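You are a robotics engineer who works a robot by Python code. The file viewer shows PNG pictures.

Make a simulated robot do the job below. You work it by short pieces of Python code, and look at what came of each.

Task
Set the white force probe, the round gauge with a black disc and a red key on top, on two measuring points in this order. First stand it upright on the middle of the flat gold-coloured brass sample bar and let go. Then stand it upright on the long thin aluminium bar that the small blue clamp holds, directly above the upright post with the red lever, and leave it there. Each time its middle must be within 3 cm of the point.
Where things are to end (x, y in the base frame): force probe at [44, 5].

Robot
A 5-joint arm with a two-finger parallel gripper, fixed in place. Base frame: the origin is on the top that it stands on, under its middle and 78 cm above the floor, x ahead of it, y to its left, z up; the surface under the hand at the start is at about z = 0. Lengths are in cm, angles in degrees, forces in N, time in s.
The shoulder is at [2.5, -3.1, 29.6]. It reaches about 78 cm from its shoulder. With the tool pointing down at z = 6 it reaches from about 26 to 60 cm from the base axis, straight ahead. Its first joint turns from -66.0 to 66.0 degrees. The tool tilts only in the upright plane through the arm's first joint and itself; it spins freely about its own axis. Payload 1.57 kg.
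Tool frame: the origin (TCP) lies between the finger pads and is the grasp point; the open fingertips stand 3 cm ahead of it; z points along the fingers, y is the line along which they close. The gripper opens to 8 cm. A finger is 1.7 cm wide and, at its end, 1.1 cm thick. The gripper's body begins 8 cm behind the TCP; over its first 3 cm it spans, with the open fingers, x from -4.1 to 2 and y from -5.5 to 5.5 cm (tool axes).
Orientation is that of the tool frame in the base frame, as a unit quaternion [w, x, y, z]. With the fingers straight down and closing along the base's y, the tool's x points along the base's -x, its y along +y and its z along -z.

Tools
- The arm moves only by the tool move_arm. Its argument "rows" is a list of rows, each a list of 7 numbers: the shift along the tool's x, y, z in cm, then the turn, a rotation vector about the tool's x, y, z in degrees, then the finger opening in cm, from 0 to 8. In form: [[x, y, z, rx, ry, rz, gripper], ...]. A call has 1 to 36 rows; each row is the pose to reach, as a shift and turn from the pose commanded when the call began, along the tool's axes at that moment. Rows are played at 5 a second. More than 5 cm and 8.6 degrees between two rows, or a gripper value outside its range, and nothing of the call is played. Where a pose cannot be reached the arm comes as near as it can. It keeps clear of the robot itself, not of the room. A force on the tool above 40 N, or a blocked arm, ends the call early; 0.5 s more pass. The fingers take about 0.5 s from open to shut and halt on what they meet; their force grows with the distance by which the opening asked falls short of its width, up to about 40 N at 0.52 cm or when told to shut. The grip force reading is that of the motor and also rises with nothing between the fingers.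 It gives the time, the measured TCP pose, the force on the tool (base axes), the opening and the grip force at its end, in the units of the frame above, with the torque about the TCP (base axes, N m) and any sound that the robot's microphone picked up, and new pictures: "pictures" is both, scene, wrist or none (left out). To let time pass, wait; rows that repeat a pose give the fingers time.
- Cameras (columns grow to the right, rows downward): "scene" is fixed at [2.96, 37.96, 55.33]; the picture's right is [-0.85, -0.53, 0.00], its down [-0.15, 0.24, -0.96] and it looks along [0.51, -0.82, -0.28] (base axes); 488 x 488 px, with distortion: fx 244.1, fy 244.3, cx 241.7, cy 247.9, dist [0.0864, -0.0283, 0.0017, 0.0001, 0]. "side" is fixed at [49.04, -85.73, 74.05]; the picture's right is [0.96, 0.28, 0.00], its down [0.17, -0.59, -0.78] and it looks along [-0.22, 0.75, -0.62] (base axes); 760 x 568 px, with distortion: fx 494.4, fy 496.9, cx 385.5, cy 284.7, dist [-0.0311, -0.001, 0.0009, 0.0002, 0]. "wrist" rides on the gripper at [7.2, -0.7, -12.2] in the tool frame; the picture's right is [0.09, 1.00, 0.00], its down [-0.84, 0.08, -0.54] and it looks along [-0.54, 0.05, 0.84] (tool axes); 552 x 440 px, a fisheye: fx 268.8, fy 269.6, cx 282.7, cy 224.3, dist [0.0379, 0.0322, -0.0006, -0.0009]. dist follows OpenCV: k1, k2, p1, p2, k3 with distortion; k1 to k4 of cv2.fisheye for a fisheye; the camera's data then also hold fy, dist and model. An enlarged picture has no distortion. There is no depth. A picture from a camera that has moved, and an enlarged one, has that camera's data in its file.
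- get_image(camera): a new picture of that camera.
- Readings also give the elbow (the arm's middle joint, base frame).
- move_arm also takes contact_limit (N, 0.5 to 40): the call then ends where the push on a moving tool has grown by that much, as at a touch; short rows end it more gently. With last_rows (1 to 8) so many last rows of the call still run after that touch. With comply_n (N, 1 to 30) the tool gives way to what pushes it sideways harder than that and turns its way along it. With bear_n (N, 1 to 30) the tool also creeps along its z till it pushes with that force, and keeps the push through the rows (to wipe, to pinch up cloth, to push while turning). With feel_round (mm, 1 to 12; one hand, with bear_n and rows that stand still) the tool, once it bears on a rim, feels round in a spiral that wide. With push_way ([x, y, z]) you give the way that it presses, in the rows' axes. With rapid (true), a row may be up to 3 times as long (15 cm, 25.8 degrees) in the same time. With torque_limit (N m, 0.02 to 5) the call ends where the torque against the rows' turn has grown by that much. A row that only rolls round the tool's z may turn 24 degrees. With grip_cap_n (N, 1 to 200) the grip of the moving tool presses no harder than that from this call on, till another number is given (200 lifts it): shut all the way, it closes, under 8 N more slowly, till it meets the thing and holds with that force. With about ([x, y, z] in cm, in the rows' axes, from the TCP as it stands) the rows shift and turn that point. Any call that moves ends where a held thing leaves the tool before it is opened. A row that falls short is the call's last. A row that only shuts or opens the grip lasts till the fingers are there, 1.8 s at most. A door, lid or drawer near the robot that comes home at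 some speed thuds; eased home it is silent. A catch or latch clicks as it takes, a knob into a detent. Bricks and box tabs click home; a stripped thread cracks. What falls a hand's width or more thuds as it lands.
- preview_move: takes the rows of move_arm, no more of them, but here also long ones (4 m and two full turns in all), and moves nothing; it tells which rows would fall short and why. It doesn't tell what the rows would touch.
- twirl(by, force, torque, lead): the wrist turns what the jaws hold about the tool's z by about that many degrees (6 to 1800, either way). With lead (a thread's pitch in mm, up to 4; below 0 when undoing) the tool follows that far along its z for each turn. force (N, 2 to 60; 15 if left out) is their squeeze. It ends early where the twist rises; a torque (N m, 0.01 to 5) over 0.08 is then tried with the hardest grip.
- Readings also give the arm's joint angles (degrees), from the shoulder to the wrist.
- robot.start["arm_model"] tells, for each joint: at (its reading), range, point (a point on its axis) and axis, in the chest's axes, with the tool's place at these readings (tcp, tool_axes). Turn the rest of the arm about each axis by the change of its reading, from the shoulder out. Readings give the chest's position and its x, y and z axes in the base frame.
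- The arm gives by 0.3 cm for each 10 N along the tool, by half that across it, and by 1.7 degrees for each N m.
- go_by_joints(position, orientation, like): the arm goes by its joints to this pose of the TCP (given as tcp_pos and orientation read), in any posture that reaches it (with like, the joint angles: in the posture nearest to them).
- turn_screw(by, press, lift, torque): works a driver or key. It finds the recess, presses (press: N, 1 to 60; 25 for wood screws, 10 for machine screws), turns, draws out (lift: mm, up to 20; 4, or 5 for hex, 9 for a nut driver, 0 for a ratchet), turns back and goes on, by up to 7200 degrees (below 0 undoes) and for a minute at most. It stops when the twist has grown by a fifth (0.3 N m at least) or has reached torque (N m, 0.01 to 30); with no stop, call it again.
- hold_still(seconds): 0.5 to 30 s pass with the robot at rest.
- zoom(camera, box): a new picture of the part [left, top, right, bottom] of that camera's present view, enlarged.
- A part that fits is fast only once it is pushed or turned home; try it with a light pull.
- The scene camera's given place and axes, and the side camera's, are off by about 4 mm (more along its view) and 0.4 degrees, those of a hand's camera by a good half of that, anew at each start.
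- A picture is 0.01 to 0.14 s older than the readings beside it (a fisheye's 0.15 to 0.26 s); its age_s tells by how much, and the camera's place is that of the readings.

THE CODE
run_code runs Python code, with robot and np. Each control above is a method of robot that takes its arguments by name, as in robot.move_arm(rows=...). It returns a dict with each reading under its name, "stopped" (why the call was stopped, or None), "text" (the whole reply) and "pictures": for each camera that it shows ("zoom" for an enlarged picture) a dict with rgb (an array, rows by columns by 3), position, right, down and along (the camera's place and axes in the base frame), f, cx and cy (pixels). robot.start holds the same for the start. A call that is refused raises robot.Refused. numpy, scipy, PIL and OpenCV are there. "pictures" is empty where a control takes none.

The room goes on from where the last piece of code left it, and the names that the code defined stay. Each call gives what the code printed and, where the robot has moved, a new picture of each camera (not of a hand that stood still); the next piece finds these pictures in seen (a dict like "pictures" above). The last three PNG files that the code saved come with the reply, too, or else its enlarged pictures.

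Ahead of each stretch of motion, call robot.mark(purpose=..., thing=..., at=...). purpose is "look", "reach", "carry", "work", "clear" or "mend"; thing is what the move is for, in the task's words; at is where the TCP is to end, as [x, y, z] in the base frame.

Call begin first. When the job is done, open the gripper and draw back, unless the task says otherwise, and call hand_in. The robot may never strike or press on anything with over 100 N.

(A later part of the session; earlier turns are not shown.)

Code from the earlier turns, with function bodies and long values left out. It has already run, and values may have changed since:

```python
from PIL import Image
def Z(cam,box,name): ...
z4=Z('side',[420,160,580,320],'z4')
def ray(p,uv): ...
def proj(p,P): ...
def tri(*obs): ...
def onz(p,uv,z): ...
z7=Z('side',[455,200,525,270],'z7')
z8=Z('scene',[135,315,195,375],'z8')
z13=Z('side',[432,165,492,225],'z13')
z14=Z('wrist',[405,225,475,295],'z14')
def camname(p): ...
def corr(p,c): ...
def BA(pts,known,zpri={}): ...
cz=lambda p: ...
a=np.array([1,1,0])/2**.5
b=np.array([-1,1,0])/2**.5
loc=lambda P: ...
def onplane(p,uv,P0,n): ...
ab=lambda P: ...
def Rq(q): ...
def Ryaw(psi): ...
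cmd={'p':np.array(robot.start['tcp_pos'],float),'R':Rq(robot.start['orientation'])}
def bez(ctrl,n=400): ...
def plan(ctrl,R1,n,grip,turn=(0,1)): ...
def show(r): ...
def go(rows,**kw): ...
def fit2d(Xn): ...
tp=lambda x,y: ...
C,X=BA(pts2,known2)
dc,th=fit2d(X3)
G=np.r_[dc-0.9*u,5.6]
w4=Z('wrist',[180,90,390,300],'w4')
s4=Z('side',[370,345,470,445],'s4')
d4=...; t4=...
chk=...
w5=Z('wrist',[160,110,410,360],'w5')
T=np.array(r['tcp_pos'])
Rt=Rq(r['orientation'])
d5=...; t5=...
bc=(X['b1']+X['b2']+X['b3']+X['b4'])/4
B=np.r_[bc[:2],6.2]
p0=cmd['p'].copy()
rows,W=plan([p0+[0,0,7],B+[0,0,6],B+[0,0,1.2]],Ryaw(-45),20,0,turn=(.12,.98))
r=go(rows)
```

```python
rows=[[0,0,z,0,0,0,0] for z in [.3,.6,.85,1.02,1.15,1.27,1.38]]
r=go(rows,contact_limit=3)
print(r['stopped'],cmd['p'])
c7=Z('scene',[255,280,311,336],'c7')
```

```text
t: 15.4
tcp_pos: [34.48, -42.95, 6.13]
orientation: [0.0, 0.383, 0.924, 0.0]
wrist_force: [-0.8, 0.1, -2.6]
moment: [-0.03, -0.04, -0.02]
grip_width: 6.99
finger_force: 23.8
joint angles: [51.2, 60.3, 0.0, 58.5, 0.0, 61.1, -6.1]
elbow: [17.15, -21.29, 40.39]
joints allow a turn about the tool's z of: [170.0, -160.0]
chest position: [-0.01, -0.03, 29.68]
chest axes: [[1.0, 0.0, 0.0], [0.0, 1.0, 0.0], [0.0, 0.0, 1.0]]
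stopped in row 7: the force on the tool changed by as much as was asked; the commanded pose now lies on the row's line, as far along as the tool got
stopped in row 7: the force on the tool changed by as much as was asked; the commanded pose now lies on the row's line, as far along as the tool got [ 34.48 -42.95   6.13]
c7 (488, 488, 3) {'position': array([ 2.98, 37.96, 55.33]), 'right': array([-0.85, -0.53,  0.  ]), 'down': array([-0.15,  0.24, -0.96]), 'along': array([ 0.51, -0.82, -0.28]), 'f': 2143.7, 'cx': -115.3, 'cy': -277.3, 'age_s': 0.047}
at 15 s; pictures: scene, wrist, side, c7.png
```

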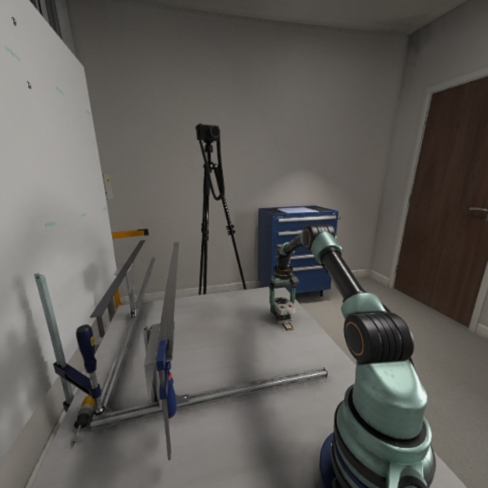

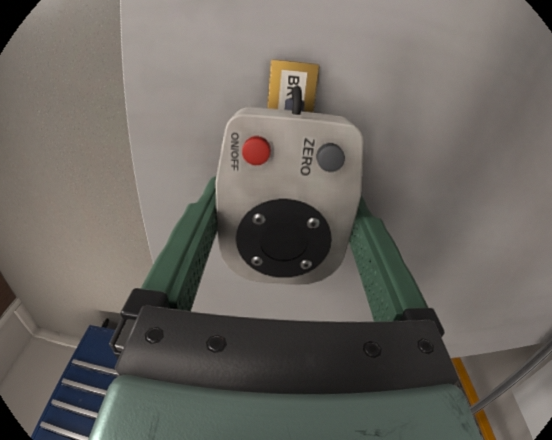

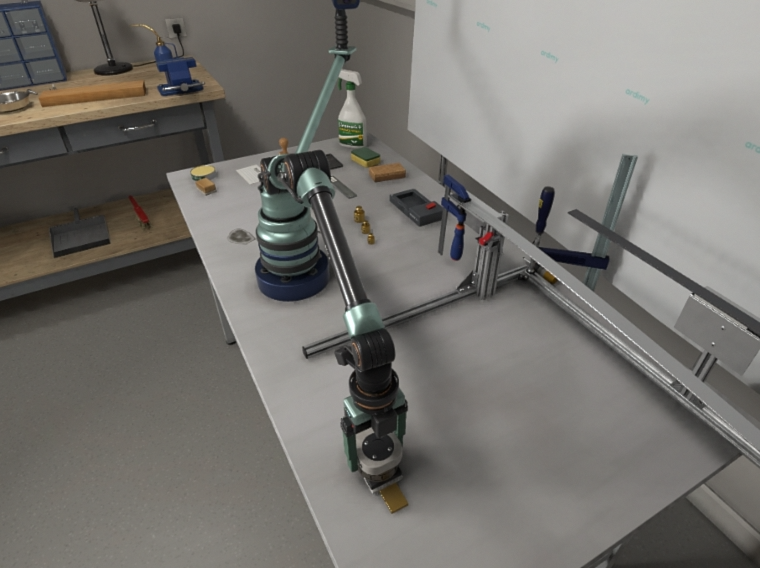

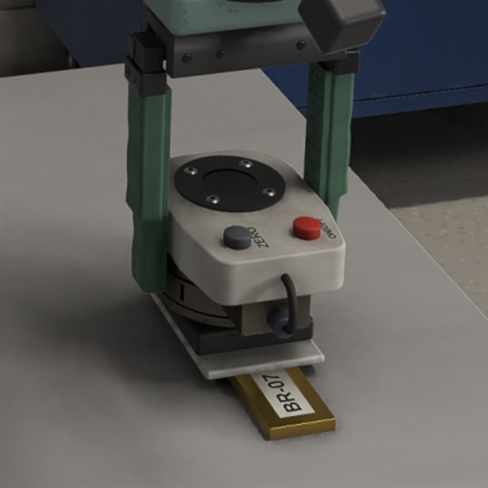

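```python
robot.mark(purpose='clear',thing='white force probe on the brass sample bar',at=[float(v) for v in cmd['p']])
r=go([[0,0,0,0,0,0,8]])
r=robot.hold_still(seconds=2);show(r)
w8=Z('wrist',[160,110,410,360],'w8')
s8=Z('side',[315,395,445,525],'s8')
c8=Z('scene',[255,280,311,336],'c8')
```

```text
t: 16.0
tcp_pos: [34.5, -42.97, 6.16]
orientation: [0.0, 0.383, 0.924, 0.0]
wrist_force: [-0.3, -0.3, -0.3]
mean force: [-0.09, 0.14, -0.82]
moment: [-0.02, -0.03, 0.0]
grip_width: 7.99
finger_force: 0.0
joint angles: [51.2, 60.3, 0.0, 58.5, 0.0, 61.2, -6.1]
elbow: [17.15, -21.29, 40.39]
joints allow a turn about the tool's z of: [170.0, -160.0]
chest position: [-0.01, -0.03, 29.68]
chest axes: [[1.0, 0.0, 0.0], [0.0, 1.0, 0.0], [0.0, 0.0, 1.0]]
t: 18.0
tcp_pos: [34.48, -42.95, 6.13]
orientation: [0.0, 0.383, 0.924, 0.0]
wrist_force: [0.0, 0.2, -1.0]
mean force: [-0.2, 0.06, -0.04]
moment: [-0.01, 0.02, 0.03]
grip_width: 7.99
finger_force: 0.1
joint angles: [51.2, 60.4, 0.0, 58.5, 0.0, 61.2, -6.1]
elbow: [17.15, -21.29, 40.39]
chest position: [-0.01, -0.03, 29.68]
chest axes: [[1.0, 0.0, 0.0], [0.0, 1.0, 0.0], [0.0, 0.0, 1.0]]
w8 (552, 552, 3) {'position': array([ 28.89, -38.25,  18.46]), 'right': array([ 0.64,  0.77, -0.  ]), 'down': array([ 0.65, -0.54,  0.54]), 'along': array([ 0.42, -0.35, -0.84]), 'f': 513.7, 'cx': 270.1, 'cy': 249.3, 'age_s': 0.186}
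s8 (568, 760, 3) {'position': array([ 49.04, -85.73,  74.05]), 'right': array([0.96, 0.28, 0.  ]), 'down': array([ 0.17, -0.59, -0.78]), 'along': array([-0.22,  0.75, -0.62]), 'f': 2147.5, 'cx': 404.0, 'cy': -477.3, 'age_s': 0.058}
c8 (488, 488, 3) {'position': array([ 2.98, 37.96, 55.33]), 'right': array([-0.85, -0.53,  0.  ]), 'down': array([-0.15,  0.24, -0.96]), 'along': array([ 0.51, -0.82, -0.28]), 'f': 2143.7, 'cx': -115.3, 'cy': -277.3, 'age_s': 0.049}
at 18 s; pictures: scene, wrist, side, w8.png, s8.png, c8.png
```

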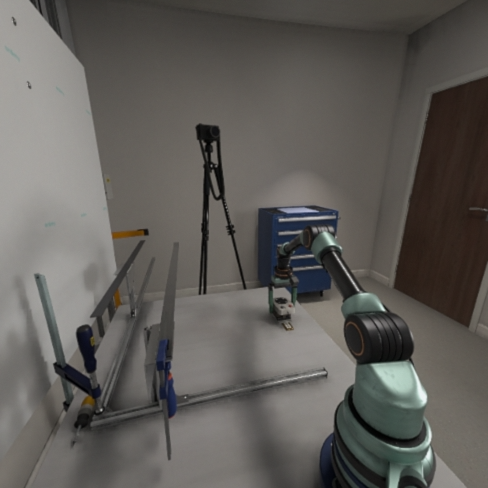

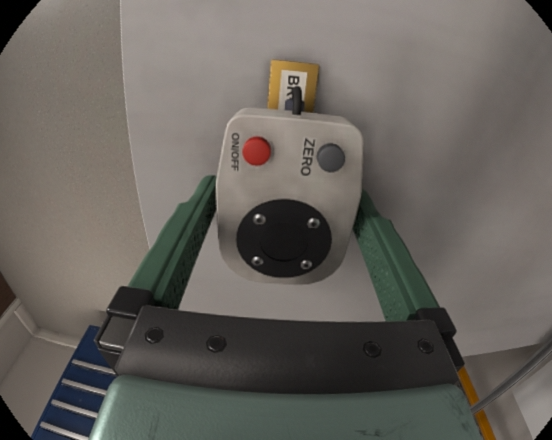

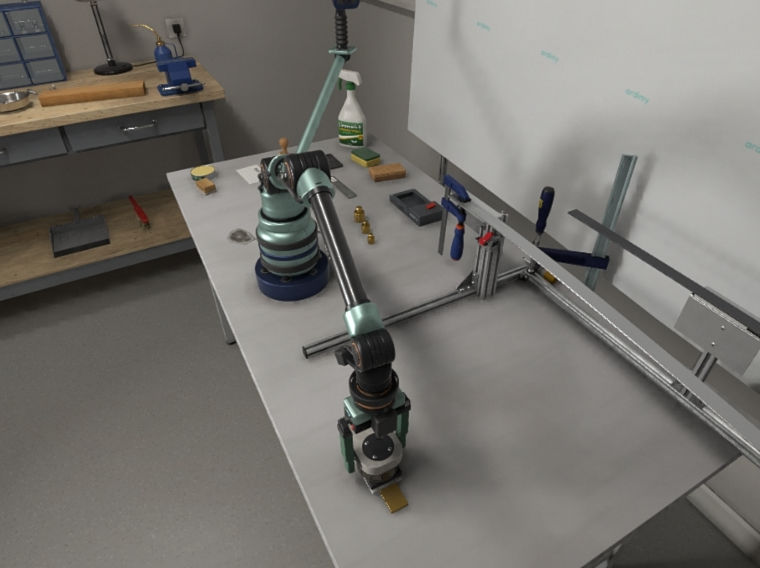

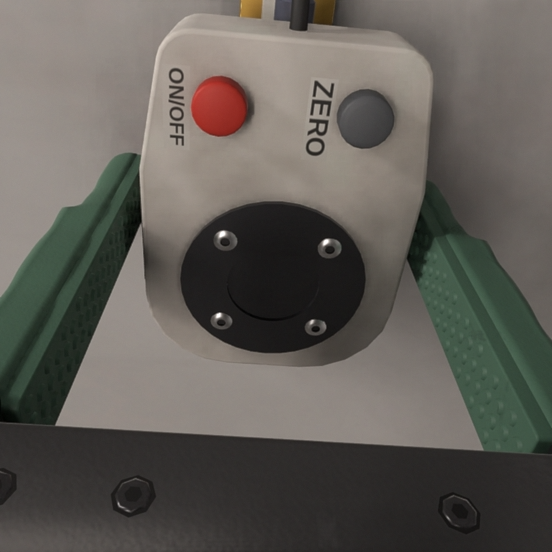

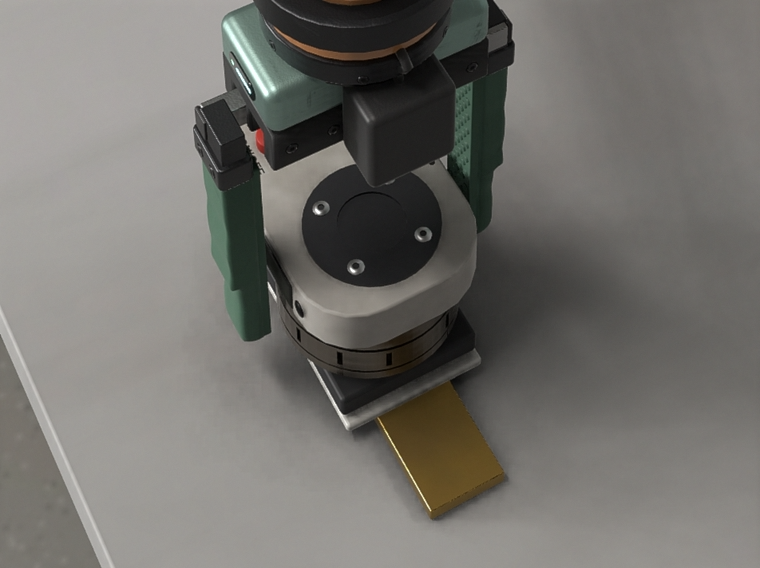

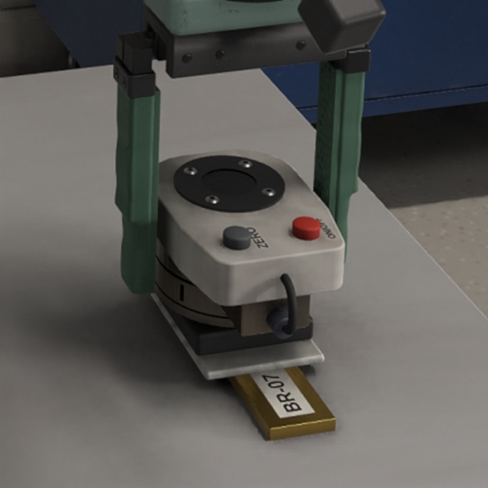

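```python
d8,t8=fit2d({k:onz(cz(w8),uv,X[k][2]+.5) for k,uv in dict(A=(329,249),B=(315,329),C=(220,322),D=(225,241),red=(219,107),grey=(366,120)).items()});print(d8,t8,bc)
for k in ['brk_far','brk_near','brk_endnear','bar_endnear','rivet']: print(k,ab(X[k]))
for p,uvs in [(z8,[(165,350),(201,73),(212,0),(312,0),(296,331)]),(z7,[(230,0),(440,147),(535,217),(470,268)]),(z14,[(126,343),(163,392),(205,375)])]:
    for uv in uvs: print(uv,ab(onz(cz(p),uv,22.1)))
print('clamp pad',ab(onz(cz(z13),(402,362),22.1)))
f=onz(cz(z4),(487,395),2.3);print('big clamp foot',ab(f),'top',ab(onplane(cz(z4),(552,103),f,b)))
print('target',ab(np.array([44,5,0.])))
P=34.5*a-27.7*b;P[2]=22.1+5.6;print(P)
p0=cmd['p'].copy()
ctrl=[p0+[0,0,16],[33,-22,37],P+[-1,-3,8],P+[0,0,2]]
rows,W=plan(ctrl,Ryaw(-45),26,0)
print(np.array([ab(w) for w in W]),np.linalg.norm(np.diff(W,axis=0),axis=1).max())
print(robot.preview_move(rows=rows)['text'])
s9=Z('side',[455,200,525,270],'s9')
```

```text
[ 35.02 -43.5 ] -44.97523661723035 [ 34.66 -43.     0.51]
brk_far [ 37.8  -28.5   21.88]
brk_near [ 32.87 -28.48  21.84]
brk_endnear [ 32.86 -15.77  21.86]
bar_endnear [ 33.01 -16.49  22.1 ]
rivet [ 33.47 -28.89  17.34]
(165, 350) [ 35.97 -16.59  22.1 ]
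(201, 73) [ 36.01 -28.06  22.1 ]
(212, 0) [ 35.98 -31.99  22.1 ]
(312, 0) [ 33.02 -31.24  22.1 ]
(296, 331) [ 33.02 -16.51  22.1 ]
(230, 0) [ 35.92 -20.3   22.1 ]
(440, 147) [ 36.02 -29.05  22.1 ]
(535, 217) [ 35.95 -32.82  22.1 ]
(470, 268) [ 33.06 -33.91  22.1 ]
(126, 343) [ 33.19 -29.92  22.1 ]
(163, 392) [ 36.08 -29.86  22.1 ]
(205, 375) [ 36.2  -28.52  22.1 ]
clamp pad [ 33.67 -20.75  22.1 ]
big clamp foot [ 50.94 -27.5    2.3 ] top [ 50.81 -27.5   24.44]
target [ 34.65 -27.58   0.  ]
[43.98  4.81 27.7 ]
[[ -5.99 -54.75   6.36]
 [ -5.97 -54.73   7.05]
 [ -5.9  -54.66   8.18]
 [ -5.73 -54.46   9.72]
 [ -5.37 -54.08  11.62]
 [ -4.77 -53.47  13.81]
 [ -3.86 -52.57  16.18]
 [ -2.61 -51.4   18.64]
 [ -1.   -49.96  21.09]
 [  0.95 -48.3   23.44]
 [  3.21 -46.47  25.62]
 [  5.74 -44.53  27.58]
 [  8.49 -42.52  29.28]
 [ 11.4  -40.51  30.69]
 [ 14.39 -38.55  31.81]
 [ 17.41 -36.68  32.61]
 [ 20.36 -34.93  33.12]
 [ 23.2  -33.33  33.35]
 [ 25.84 -31.91  33.31]
 [ 28.23 -30.69  33.03]
 [ 30.29 -29.67  32.55]
 [ 31.97 -28.87  31.9 ]
 [ 33.22 -28.3   31.16]
 [ 34.01 -27.93  30.44]
 [ 34.4  -27.75  29.9 ]
 [ 34.5  -27.7   29.7 ]] 3.8042544711051836
every row is in reach
s9 (568, 760, 3) {'position': array([ 49.04, -85.73,  74.05]), 'right': array([0.96, 0.28, 0.  ]), 'down': array([ 0.17, -0.59, -0.78]), 'along': array([-0.22,  0.75, -0.62]), 'f': 4013.9, 'cx': -471.0, 'cy': 687.0, 'age_s': 0.058}
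at 18 s; pictures: scene, wrist, side, s9.png
```

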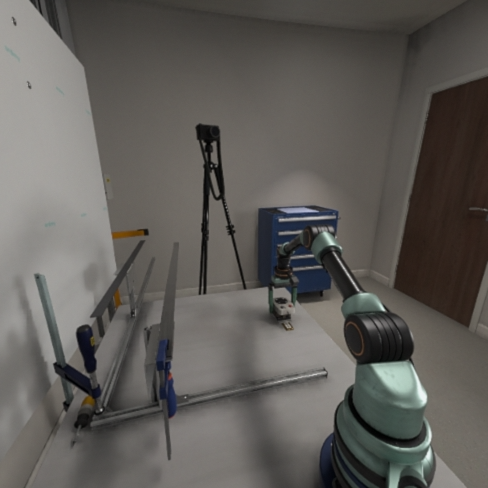

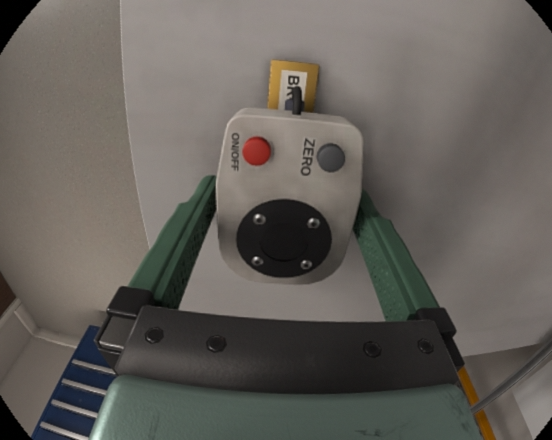

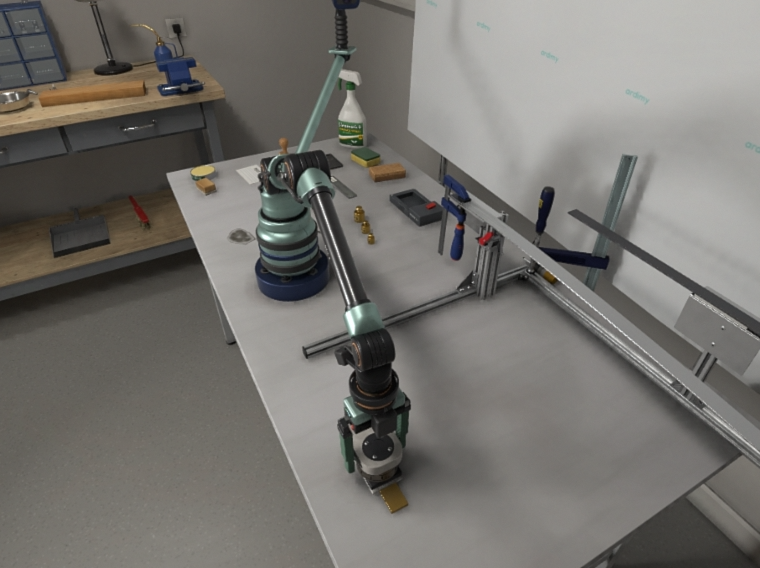

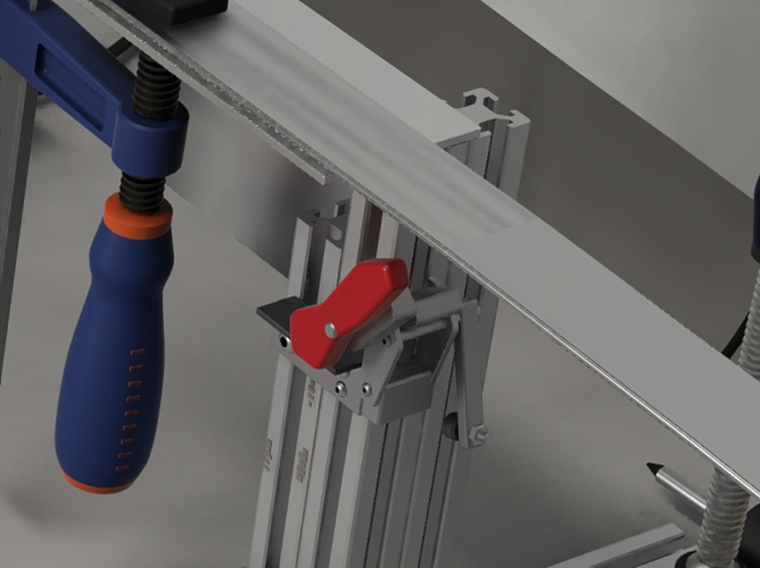

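```python
robot.mark(purpose='reach',thing='white force probe',at=[float(v) for v in cmd['p']])
r=go([[0,0,0,0,0,0,0]],grip_cap_n=25)
assert 6.7<r['grip_width']<7.2 and r['finger_force']>15
rows,W=plan(ctrl,Ryaw(-45),26,0)
robot.mark(purpose='carry',thing='white force probe onto the aluminium bar above the post with the red lever',at=[float(v) for v in P])
r=go(rows)
w10=Z('wrist',[190,0,400,210],'w10')
s10=Z('side',[440,160,550,270],'s10')
c10=Z('scene',[125,280,215,370],'c10')
```

```text
t: 19.0
tcp_pos: [34.49, -42.95, 6.13]
orientation: [0.0, 0.383, 0.924, 0.0]
wrist_force: [0.6, -0.3, -1.1]
mean force: [-0.06, 0.07, 0.0]
moment: [-0.01, -0.02, 0.02]
grip_width: 6.97
finger_force: 24.3
joint angles: [51.2, 60.4, 0.0, 58.5, 0.0, 61.2, -6.1]
elbow: [17.15, -21.29, 40.39]
joints allow a turn about the tool's z of: [170.0, -160.0]
chest position: [-0.01, -0.03, 29.68]
chest axes: [[1.0, 0.0, 0.0], [0.0, 1.0, 0.0], [0.0, 0.0, 1.0]]
t: 24.7
tcp_pos: [44.18, 4.8, 29.81]
orientation: [0.0, 0.383, 0.924, 0.0]
wrist_force: [0.8, 0.3, -4.0]
moment: [0.0, 0.0, -0.01]
grip_width: 6.97
finger_force: 24.5
joint angles: [-6.2, 17.7, 0.0, 80.7, 0.0, 81.6, 51.2]
elbow: [13.85, 1.51, 53.49]
joints allow a turn about the tool's z of: [120.0, -220.0]
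chest position: [-0.01, -0.03, 29.68]
chest axes: [[1.0, 0.0, 0.0], [0.0, 1.0, 0.0], [0.0, 0.0, 1.0]]
w10 (552, 552, 3) {'position': array([38.59,  9.54, 42.02]), 'right': array([ 0.64,  0.77, -0.  ]), 'down': array([ 0.65, -0.54,  0.54]), 'along': array([ 0.42, -0.35, -0.84]), 'f': 525.5, 'cx': 240.9, 'cy': 579.7, 'age_s': 0.175}
s10 (568, 760, 3) {'position': array([ 49.04, -85.73,  74.05]), 'right': array([0.96, 0.28, 0.  ]), 'down': array([ 0.17, -0.59, -0.78]), 'along': array([-0.22,  0.75, -0.62]), 'f': 2548.5, 'cx': -187.2, 'cy': 643.7, 'age_s': 0.113}
c10 (488, 488, 3) {'position': array([ 2.98, 37.96, 55.33]), 'right': array([-0.85, -0.53,  0.  ]), 'down': array([-0.15,  0.24, -0.96]), 'along': array([ 0.51, -0.82, -0.28]), 'f': 1348.3, 'cx': 632.3, 'cy': -172.3, 'age_s': 0.038}
at 25 s; pictures: scene, wrist, side, w10.png, s10.png, c10.png
```

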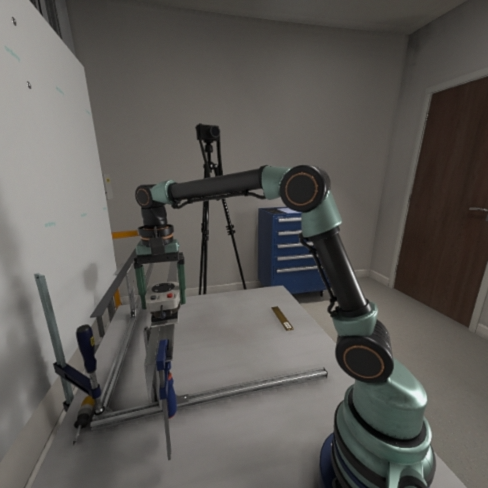

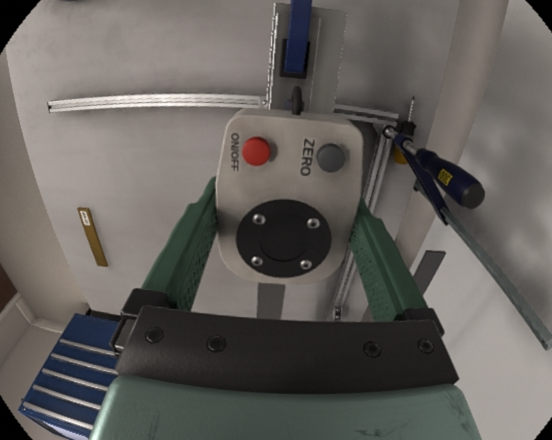

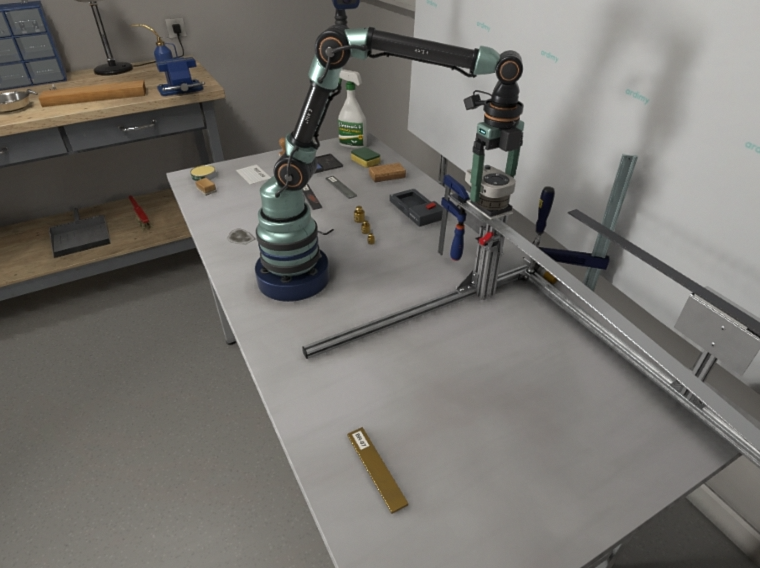

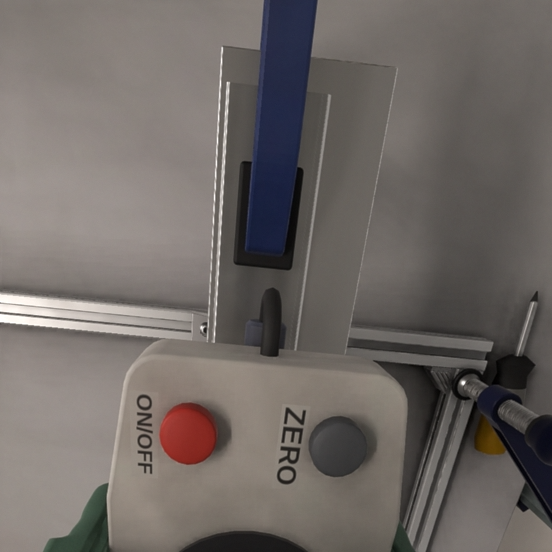

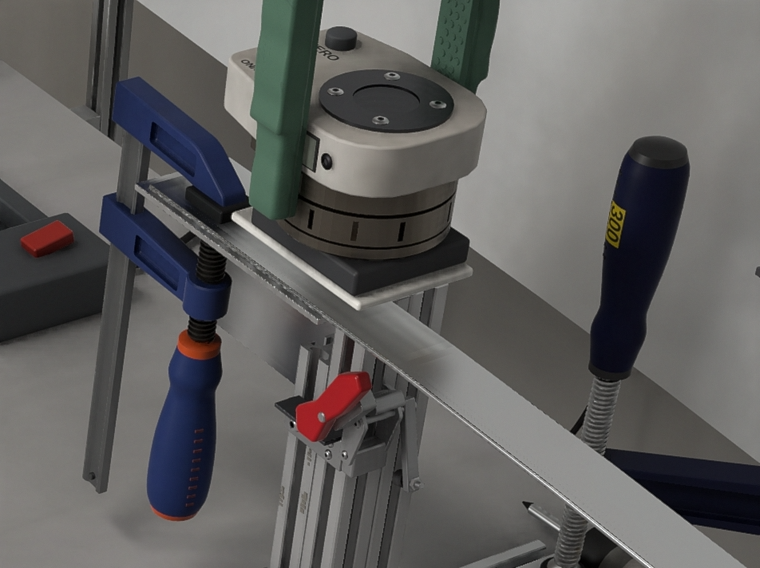

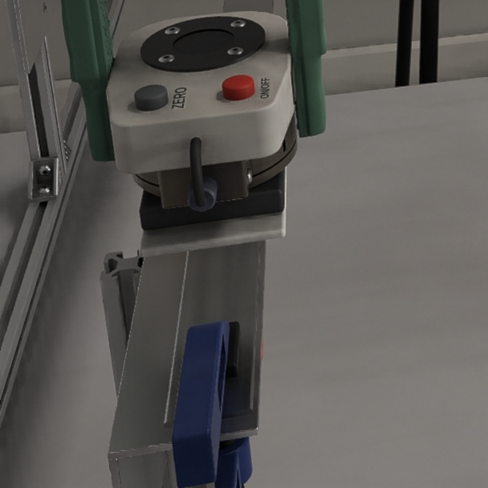

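```python
print('tcp',ab(np.array(r['tcp_pos'])),'cmd',ab(cmd['p']))
for uv in [(227,83),(330,95),(213,338),(296,348)]: print(uv,ab(onz(cz(w10),uv,22.1)))
wf=seen['wrist']
for uv in [(258,287),(285,288)]: print(uv,ab(onz(cz(wf),uv,22.0)))
print('bar end',ab(tri((cz(w10),(227,83)),(cz(z13),(271,290)),(cz(z8),(296,331)))[0]))
sc=[tri((cz(s10),u1),(cz(c10),u2)) for u1,u2 in [((392,75),(166,58)),((437,103),(172,30)),((380,120),(238,23)),((336,91),(235,50))]]
print([s[1] for s in sc],ab(np.mean([s[0] for s in sc],0)))
```

```text
tcp [ 34.63 -27.85  29.81] cmd [ 34.5 -27.7  29.7]
(227, 83) [ 33.13 -16.6   22.1 ]
(330, 95) [ 36.04 -16.58  22.1 ]
(213, 338) [ 33.15 -23.16  22.1 ]
(296, 348) [ 36.06 -23.21  22.1 ]
(258, 287) [ 33.14 -41.11  22.  ]
(285, 288) [ 36.   -40.98  22.  ]
bar end [ 33.05 -16.54  22.08]
[array([0.03, 0.03]), array([0.03, 0.03]), array([0.01, 0.01]), array([0.02, 0.02])] [ 34.6  -28.52  31.01]
at 25 s; pictures: none, as the robot has not moved
```

```python
rows=[[0,0.05,z,0,0,0,0] for z in [.35,.8,1.2,1.5,1.7,1.85,1.97,2.08,2.19,2.3]]
r=go(rows,contact_limit=3.5)
print(r['stopped'],ab(cmd['p']))
s11=Z('side',[440,160,550,270],'s11')
c11=Z('scene',[125,280,215,370],'c11')
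```

```text
t: 27.1
tcp_pos: [44.19, 4.79, 27.69]
orientation: [0.0, 0.383, 0.924, 0.0]
wrist_force: [0.1, 0.2, -3.4]
moment: [0.02, -0.04, -0.02]
grip_width: 6.97
finger_force: 24.4
joint angles: [-6.2, 18.5, 0.0, 83.6, 0.0, 78.0, 51.2]
elbow: [14.28, 1.88, 53.42]
joints allow a turn about the tool's z of: [120.0, -220.0]
chest position: [-0.01, -0.03, 29.68]
chest axes: [[1.0, 0.0, 0.0], [0.0, 1.0, 0.0], [0.0, 0.0, 1.0]]
stopped in row 10: the force on the tool changed by as much as was asked; the commanded pose now lies on the row's line, as far along as the tool got
stopped in row 10: the force on the tool changed by as much as was asked; the commanded pose now lies on the row's line, as far along as the tool got [ 34.63 -27.86  27.69]
s11 (568, 760, 3) {'position': array([ 49.04, -85.73,  74.05]), 'right': array([0.96, 0.28, 0.  ]), 'down': array([ 0.17, -0.59, -0.78]), 'along': array([-0.22,  0.75, -0.62]), 'f': 2548.5, 'cx': -187.2, 'cy': 643.7, 'age_s': 0.069}
c11 (488, 488, 3) {'position': array([ 2.98, 37.96, 55.33]), 'right': array([-0.85, -0.53,  0.  ]), 'down': array([-0.15,  0.24, -0.96]), 'along': array([ 0.51, -0.82, -0.28]), 'f': 1348.3, 'cx': 632.3, 'cy': -172.3, 'age_s': 0.027}
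at 27 s; pictures: scene, wrist, side, s11.png, c11.png
```

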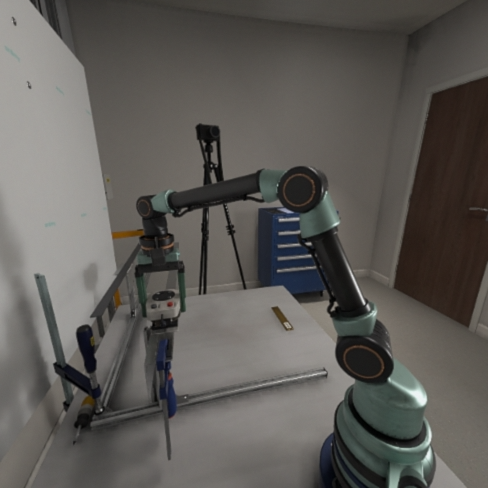

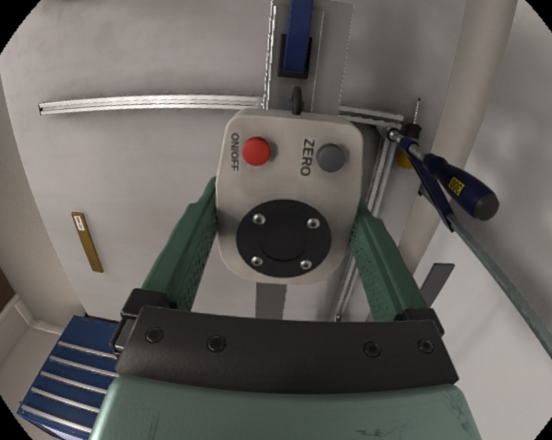

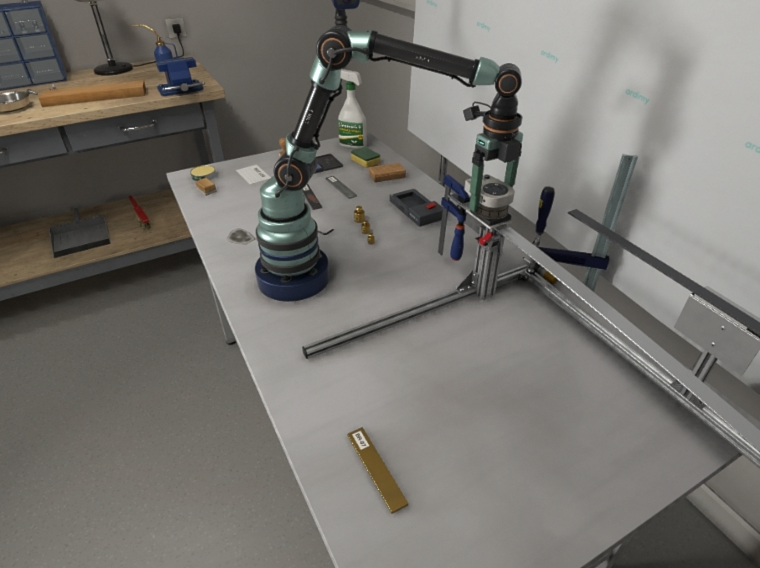

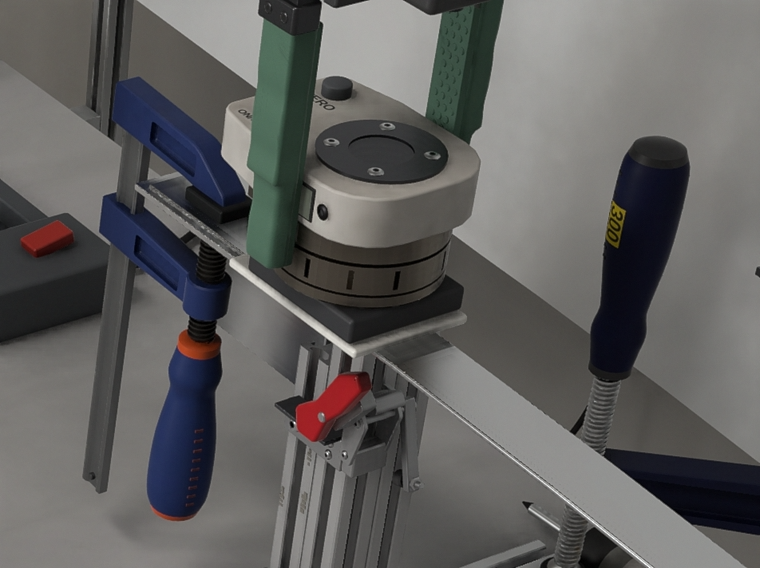

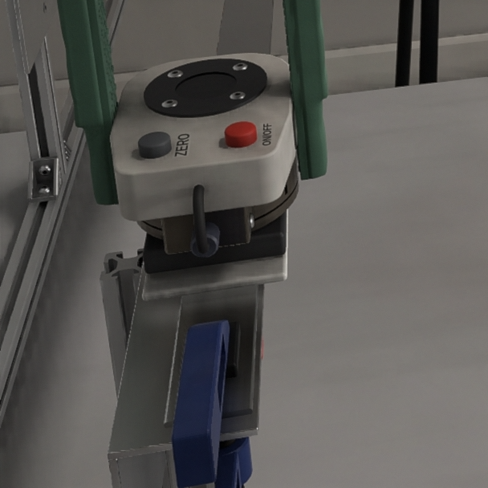

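```python
E=cmd['p']+np.array([-3,-3,13.])
robot.mark(purpose='clear',thing='white force probe on the aluminium bar',at=[float(v) for v in E])
r=go([[0,0,0,0,0,0,8]]*2)
w12=Z('wrist',[160,110,410,360],'w12')
c12=Z('scene',[125,280,215,370],'c12')
```

```text
t: 27.8
tcp_pos: [44.2, 4.79, 27.71]
orientation: [0.0, 0.383, 0.924, 0.0]
wrist_force: [-0.3, 0.1, 0.3]
mean force: [-0.05, -0.21, -1.0]
moment: [0.01, -0.01, 0.04]
grip_width: 8.0
finger_force: 0.0
joint angles: [-6.2, 18.5, 0.0, 83.5, 0.0, 78.0, 51.2]
elbow: [14.28, 1.88, 53.42]
joints allow a turn about the tool's z of: [120.0, -220.0]
chest position: [-0.01, -0.03, 29.68]
chest axes: [[1.0, 0.0, 0.0], [0.0, 1.0, 0.0], [0.0, 0.0, 1.0]]
w12 (552, 552, 3) {'position': array([38.64,  9.53, 40.02]), 'right': array([0.64, 0.77, 0.  ]), 'down': array([ 0.65, -0.54,  0.54]), 'along': array([ 0.42, -0.34, -0.84]), 'f': 513.7, 'cx': 270.1, 'cy': 249.3, 'age_s': 0.181}
c12 (488, 488, 3) {'position': array([ 2.98, 37.96, 55.33]), 'right': array([-0.85, -0.53,  0.  ]), 'down': array([-0.15,  0.24, -0.96]), 'along': array([ 0.51, -0.82, -0.28]), 'f': 1348.3, 'cx': 632.3, 'cy': -172.3, 'age_s': 0.044}
at 28 s; pictures: scene, wrist, side, w12.png, c12.png
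```

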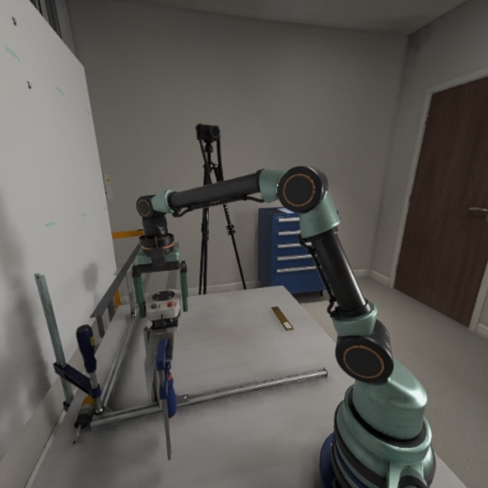

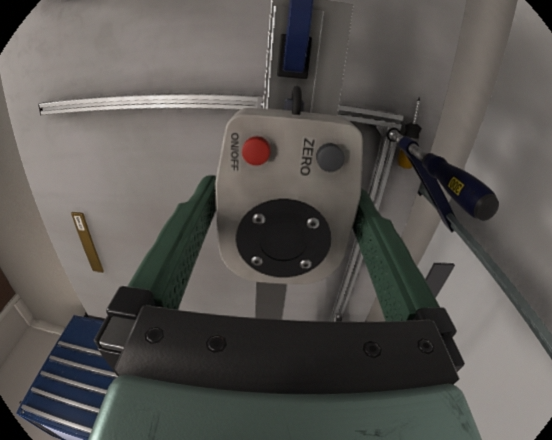

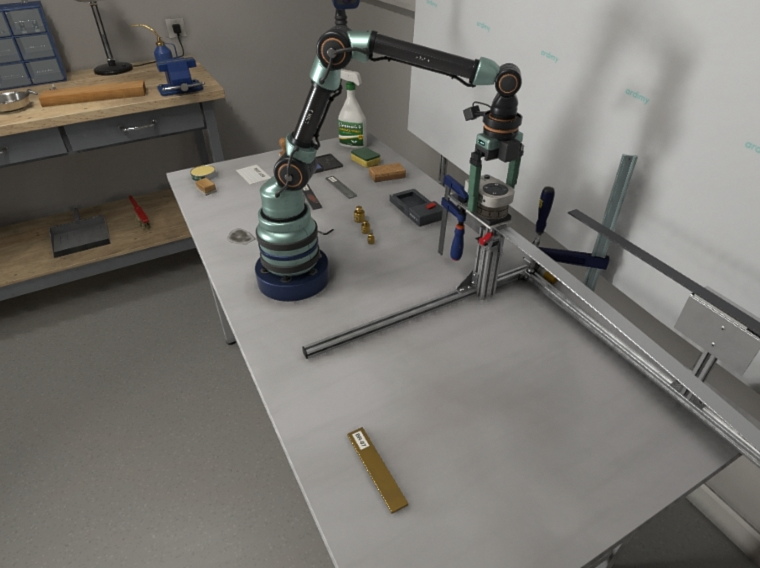

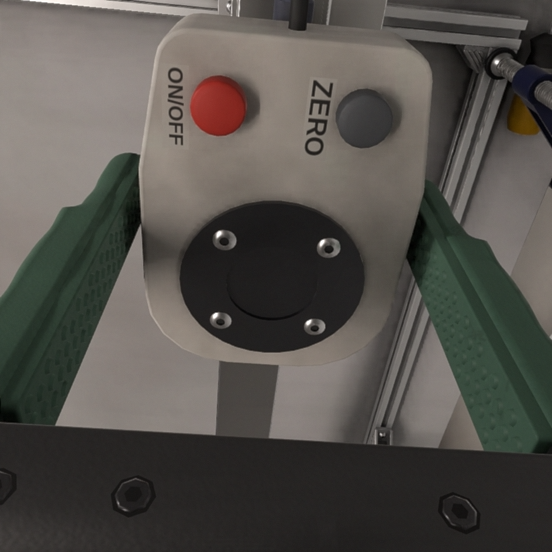

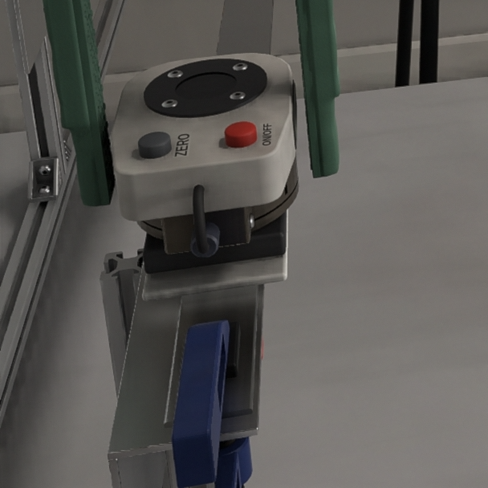

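```python
rows=[[0,-y,-z,0,0,0,8] for y,z in [(0,.3),(0,1),(0,2.1),(0,3.5),(0,5.1),(0,6.9),(.3,8.7),(1.2,10.4),(2.5,11.8),(3.7,12.7),(4.24,13)]]
print(robot.preview_move(rows=rows)['text'])
r=go(rows)
s13=Z('side',[440,160,550,270],'s13')
c13=Z('scene',[125,280,215,370],'c13')
now=robot.get_image(camera='side')['pictures']['side']
d=np.abs(now['rgb'].astype(int)-robot.start['pictures']['side']['rgb'].astype(int)).max(2)
Image.fromarray(np.clip(d*4,0,255).astype('uint8')).save('diff2.png')
```

```text
every row is in reach
t: 30.5
tcp_pos: [41.3, 1.72, 40.87]
orientation: [0.0, 0.383, 0.924, 0.0]
wrist_force: [-0.2, 0.5, 0.3]
moment: [0.0, 0.03, 0.0]
grip_width: 8.0
finger_force: 0.1
joint angles: [-2.6, 12.8, 0.0, 66.1, 0.0, 101.1, 47.6]
elbow: [12.33, 0.4, 54.26]
joints allow a turn about the tool's z of: [120.0, -220.0]
chest position: [-0.01, -0.03, 29.68]
chest axes: [[1.0, 0.0, 0.0], [0.0, 1.0, 0.0], [0.0, 0.0, 1.0]]
s13 (568, 760, 3) {'position': array([ 49.04, -85.73,  74.05]), 'right': array([0.96, 0.28, 0.  ]), 'down': array([ 0.17, -0.59, -0.78]), 'along': array([-0.22,  0.75, -0.62]), 'f': 2548.5, 'cx': -187.2, 'cy': 643.7, 'age_s': 0.118}
c13 (488, 488, 3) {'position': array([ 2.98, 37.96, 55.33]), 'right': array([-0.85, -0.53,  0.  ]), 'down': array([-0.15,  0.24, -0.96]), 'along': array([ 0.51, -0.82, -0.28]), 'f': 1348.3, 'cx': 632.3, 'cy': -172.3, 'age_s': 0.043}
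at 30 s; pictures: scene, wrist, side, s13.png, c13.png, diff2.png
```

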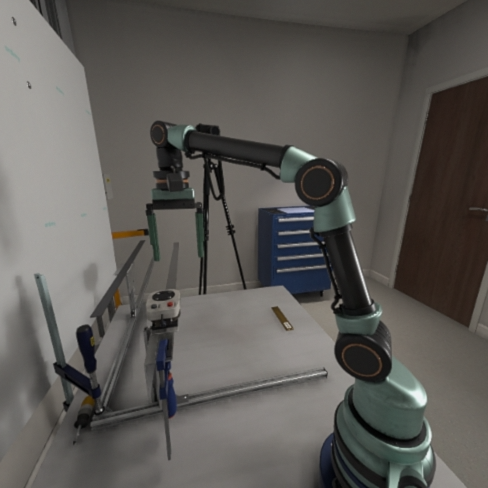

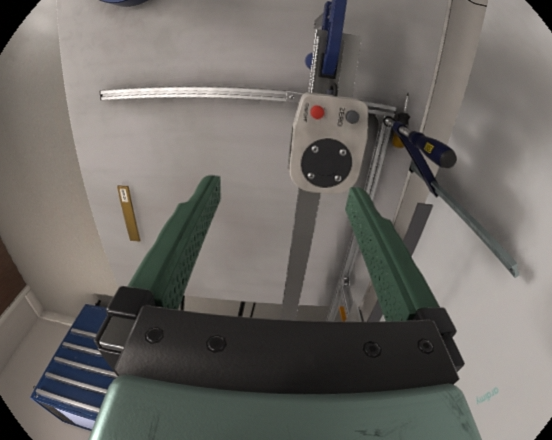

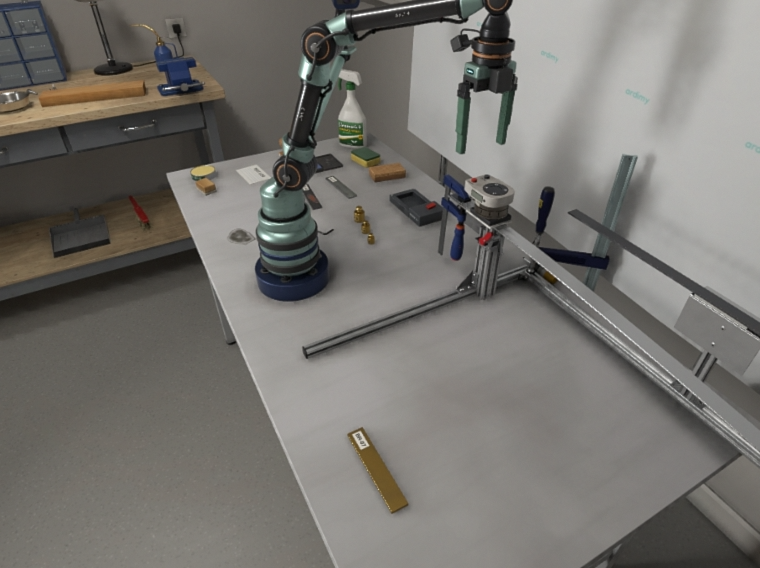

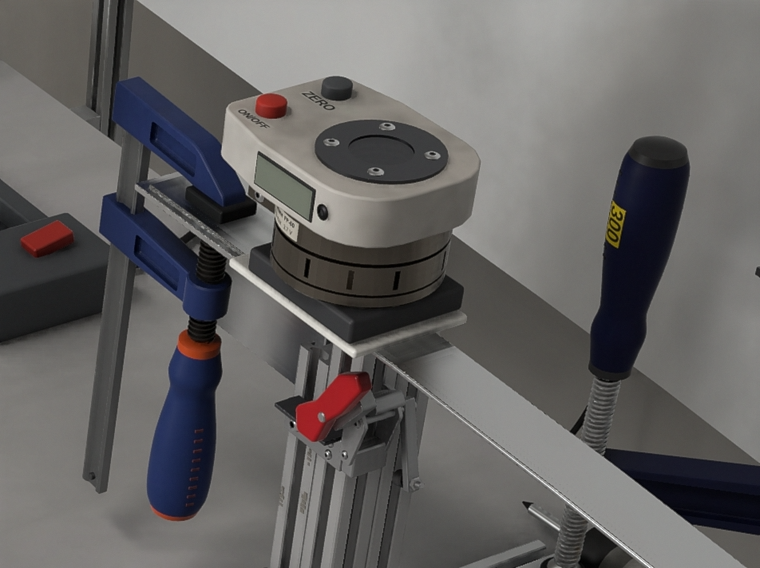

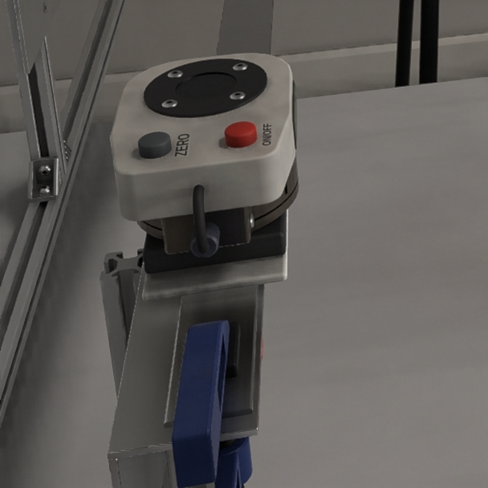

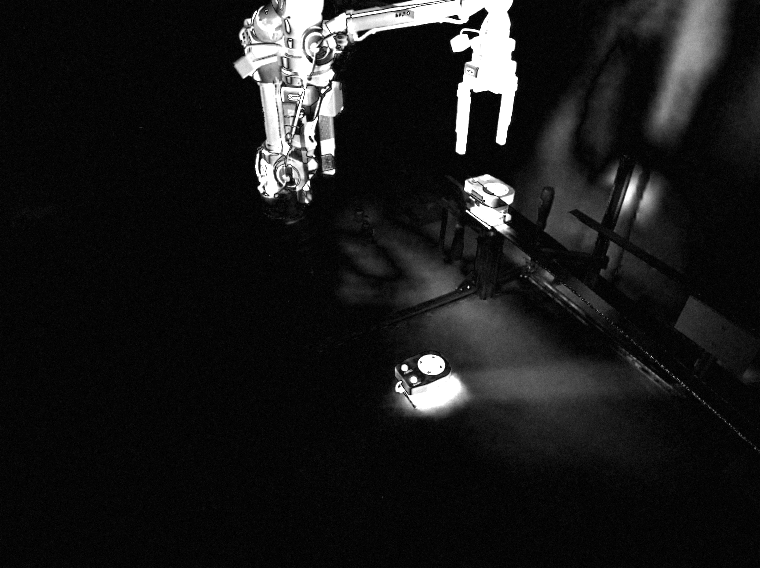

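```python
sc=np.array([tri((cz(s13),u1),(cz(c13),u2))[0] for u1,u2 in [((387,125),(169,103)),((432,154),(175,73)),((375,170),(240,66)),((331,141),(237,95))]])
dcn=sc.mean(0);mid=dcn+0.85*b
print(sc,dcn,mid,np.linalg.norm(mid[:2]-[44,5]),np.linalg.norm(dcn[:2]-[44,5]))
```

```text
[[44.74  6.23 28.95]
 [46.65  4.31 28.95]
 [44.74  2.42 28.95]
 [42.85  4.32 28.94]] [44.74  4.32 28.95] [44.14  4.92 28.95] 0.16122346183613973 1.0059713200140457
at 30 s; pictures: none, as the robot has not moved
```

Request:
hand_in()

```text
Handed in.
```

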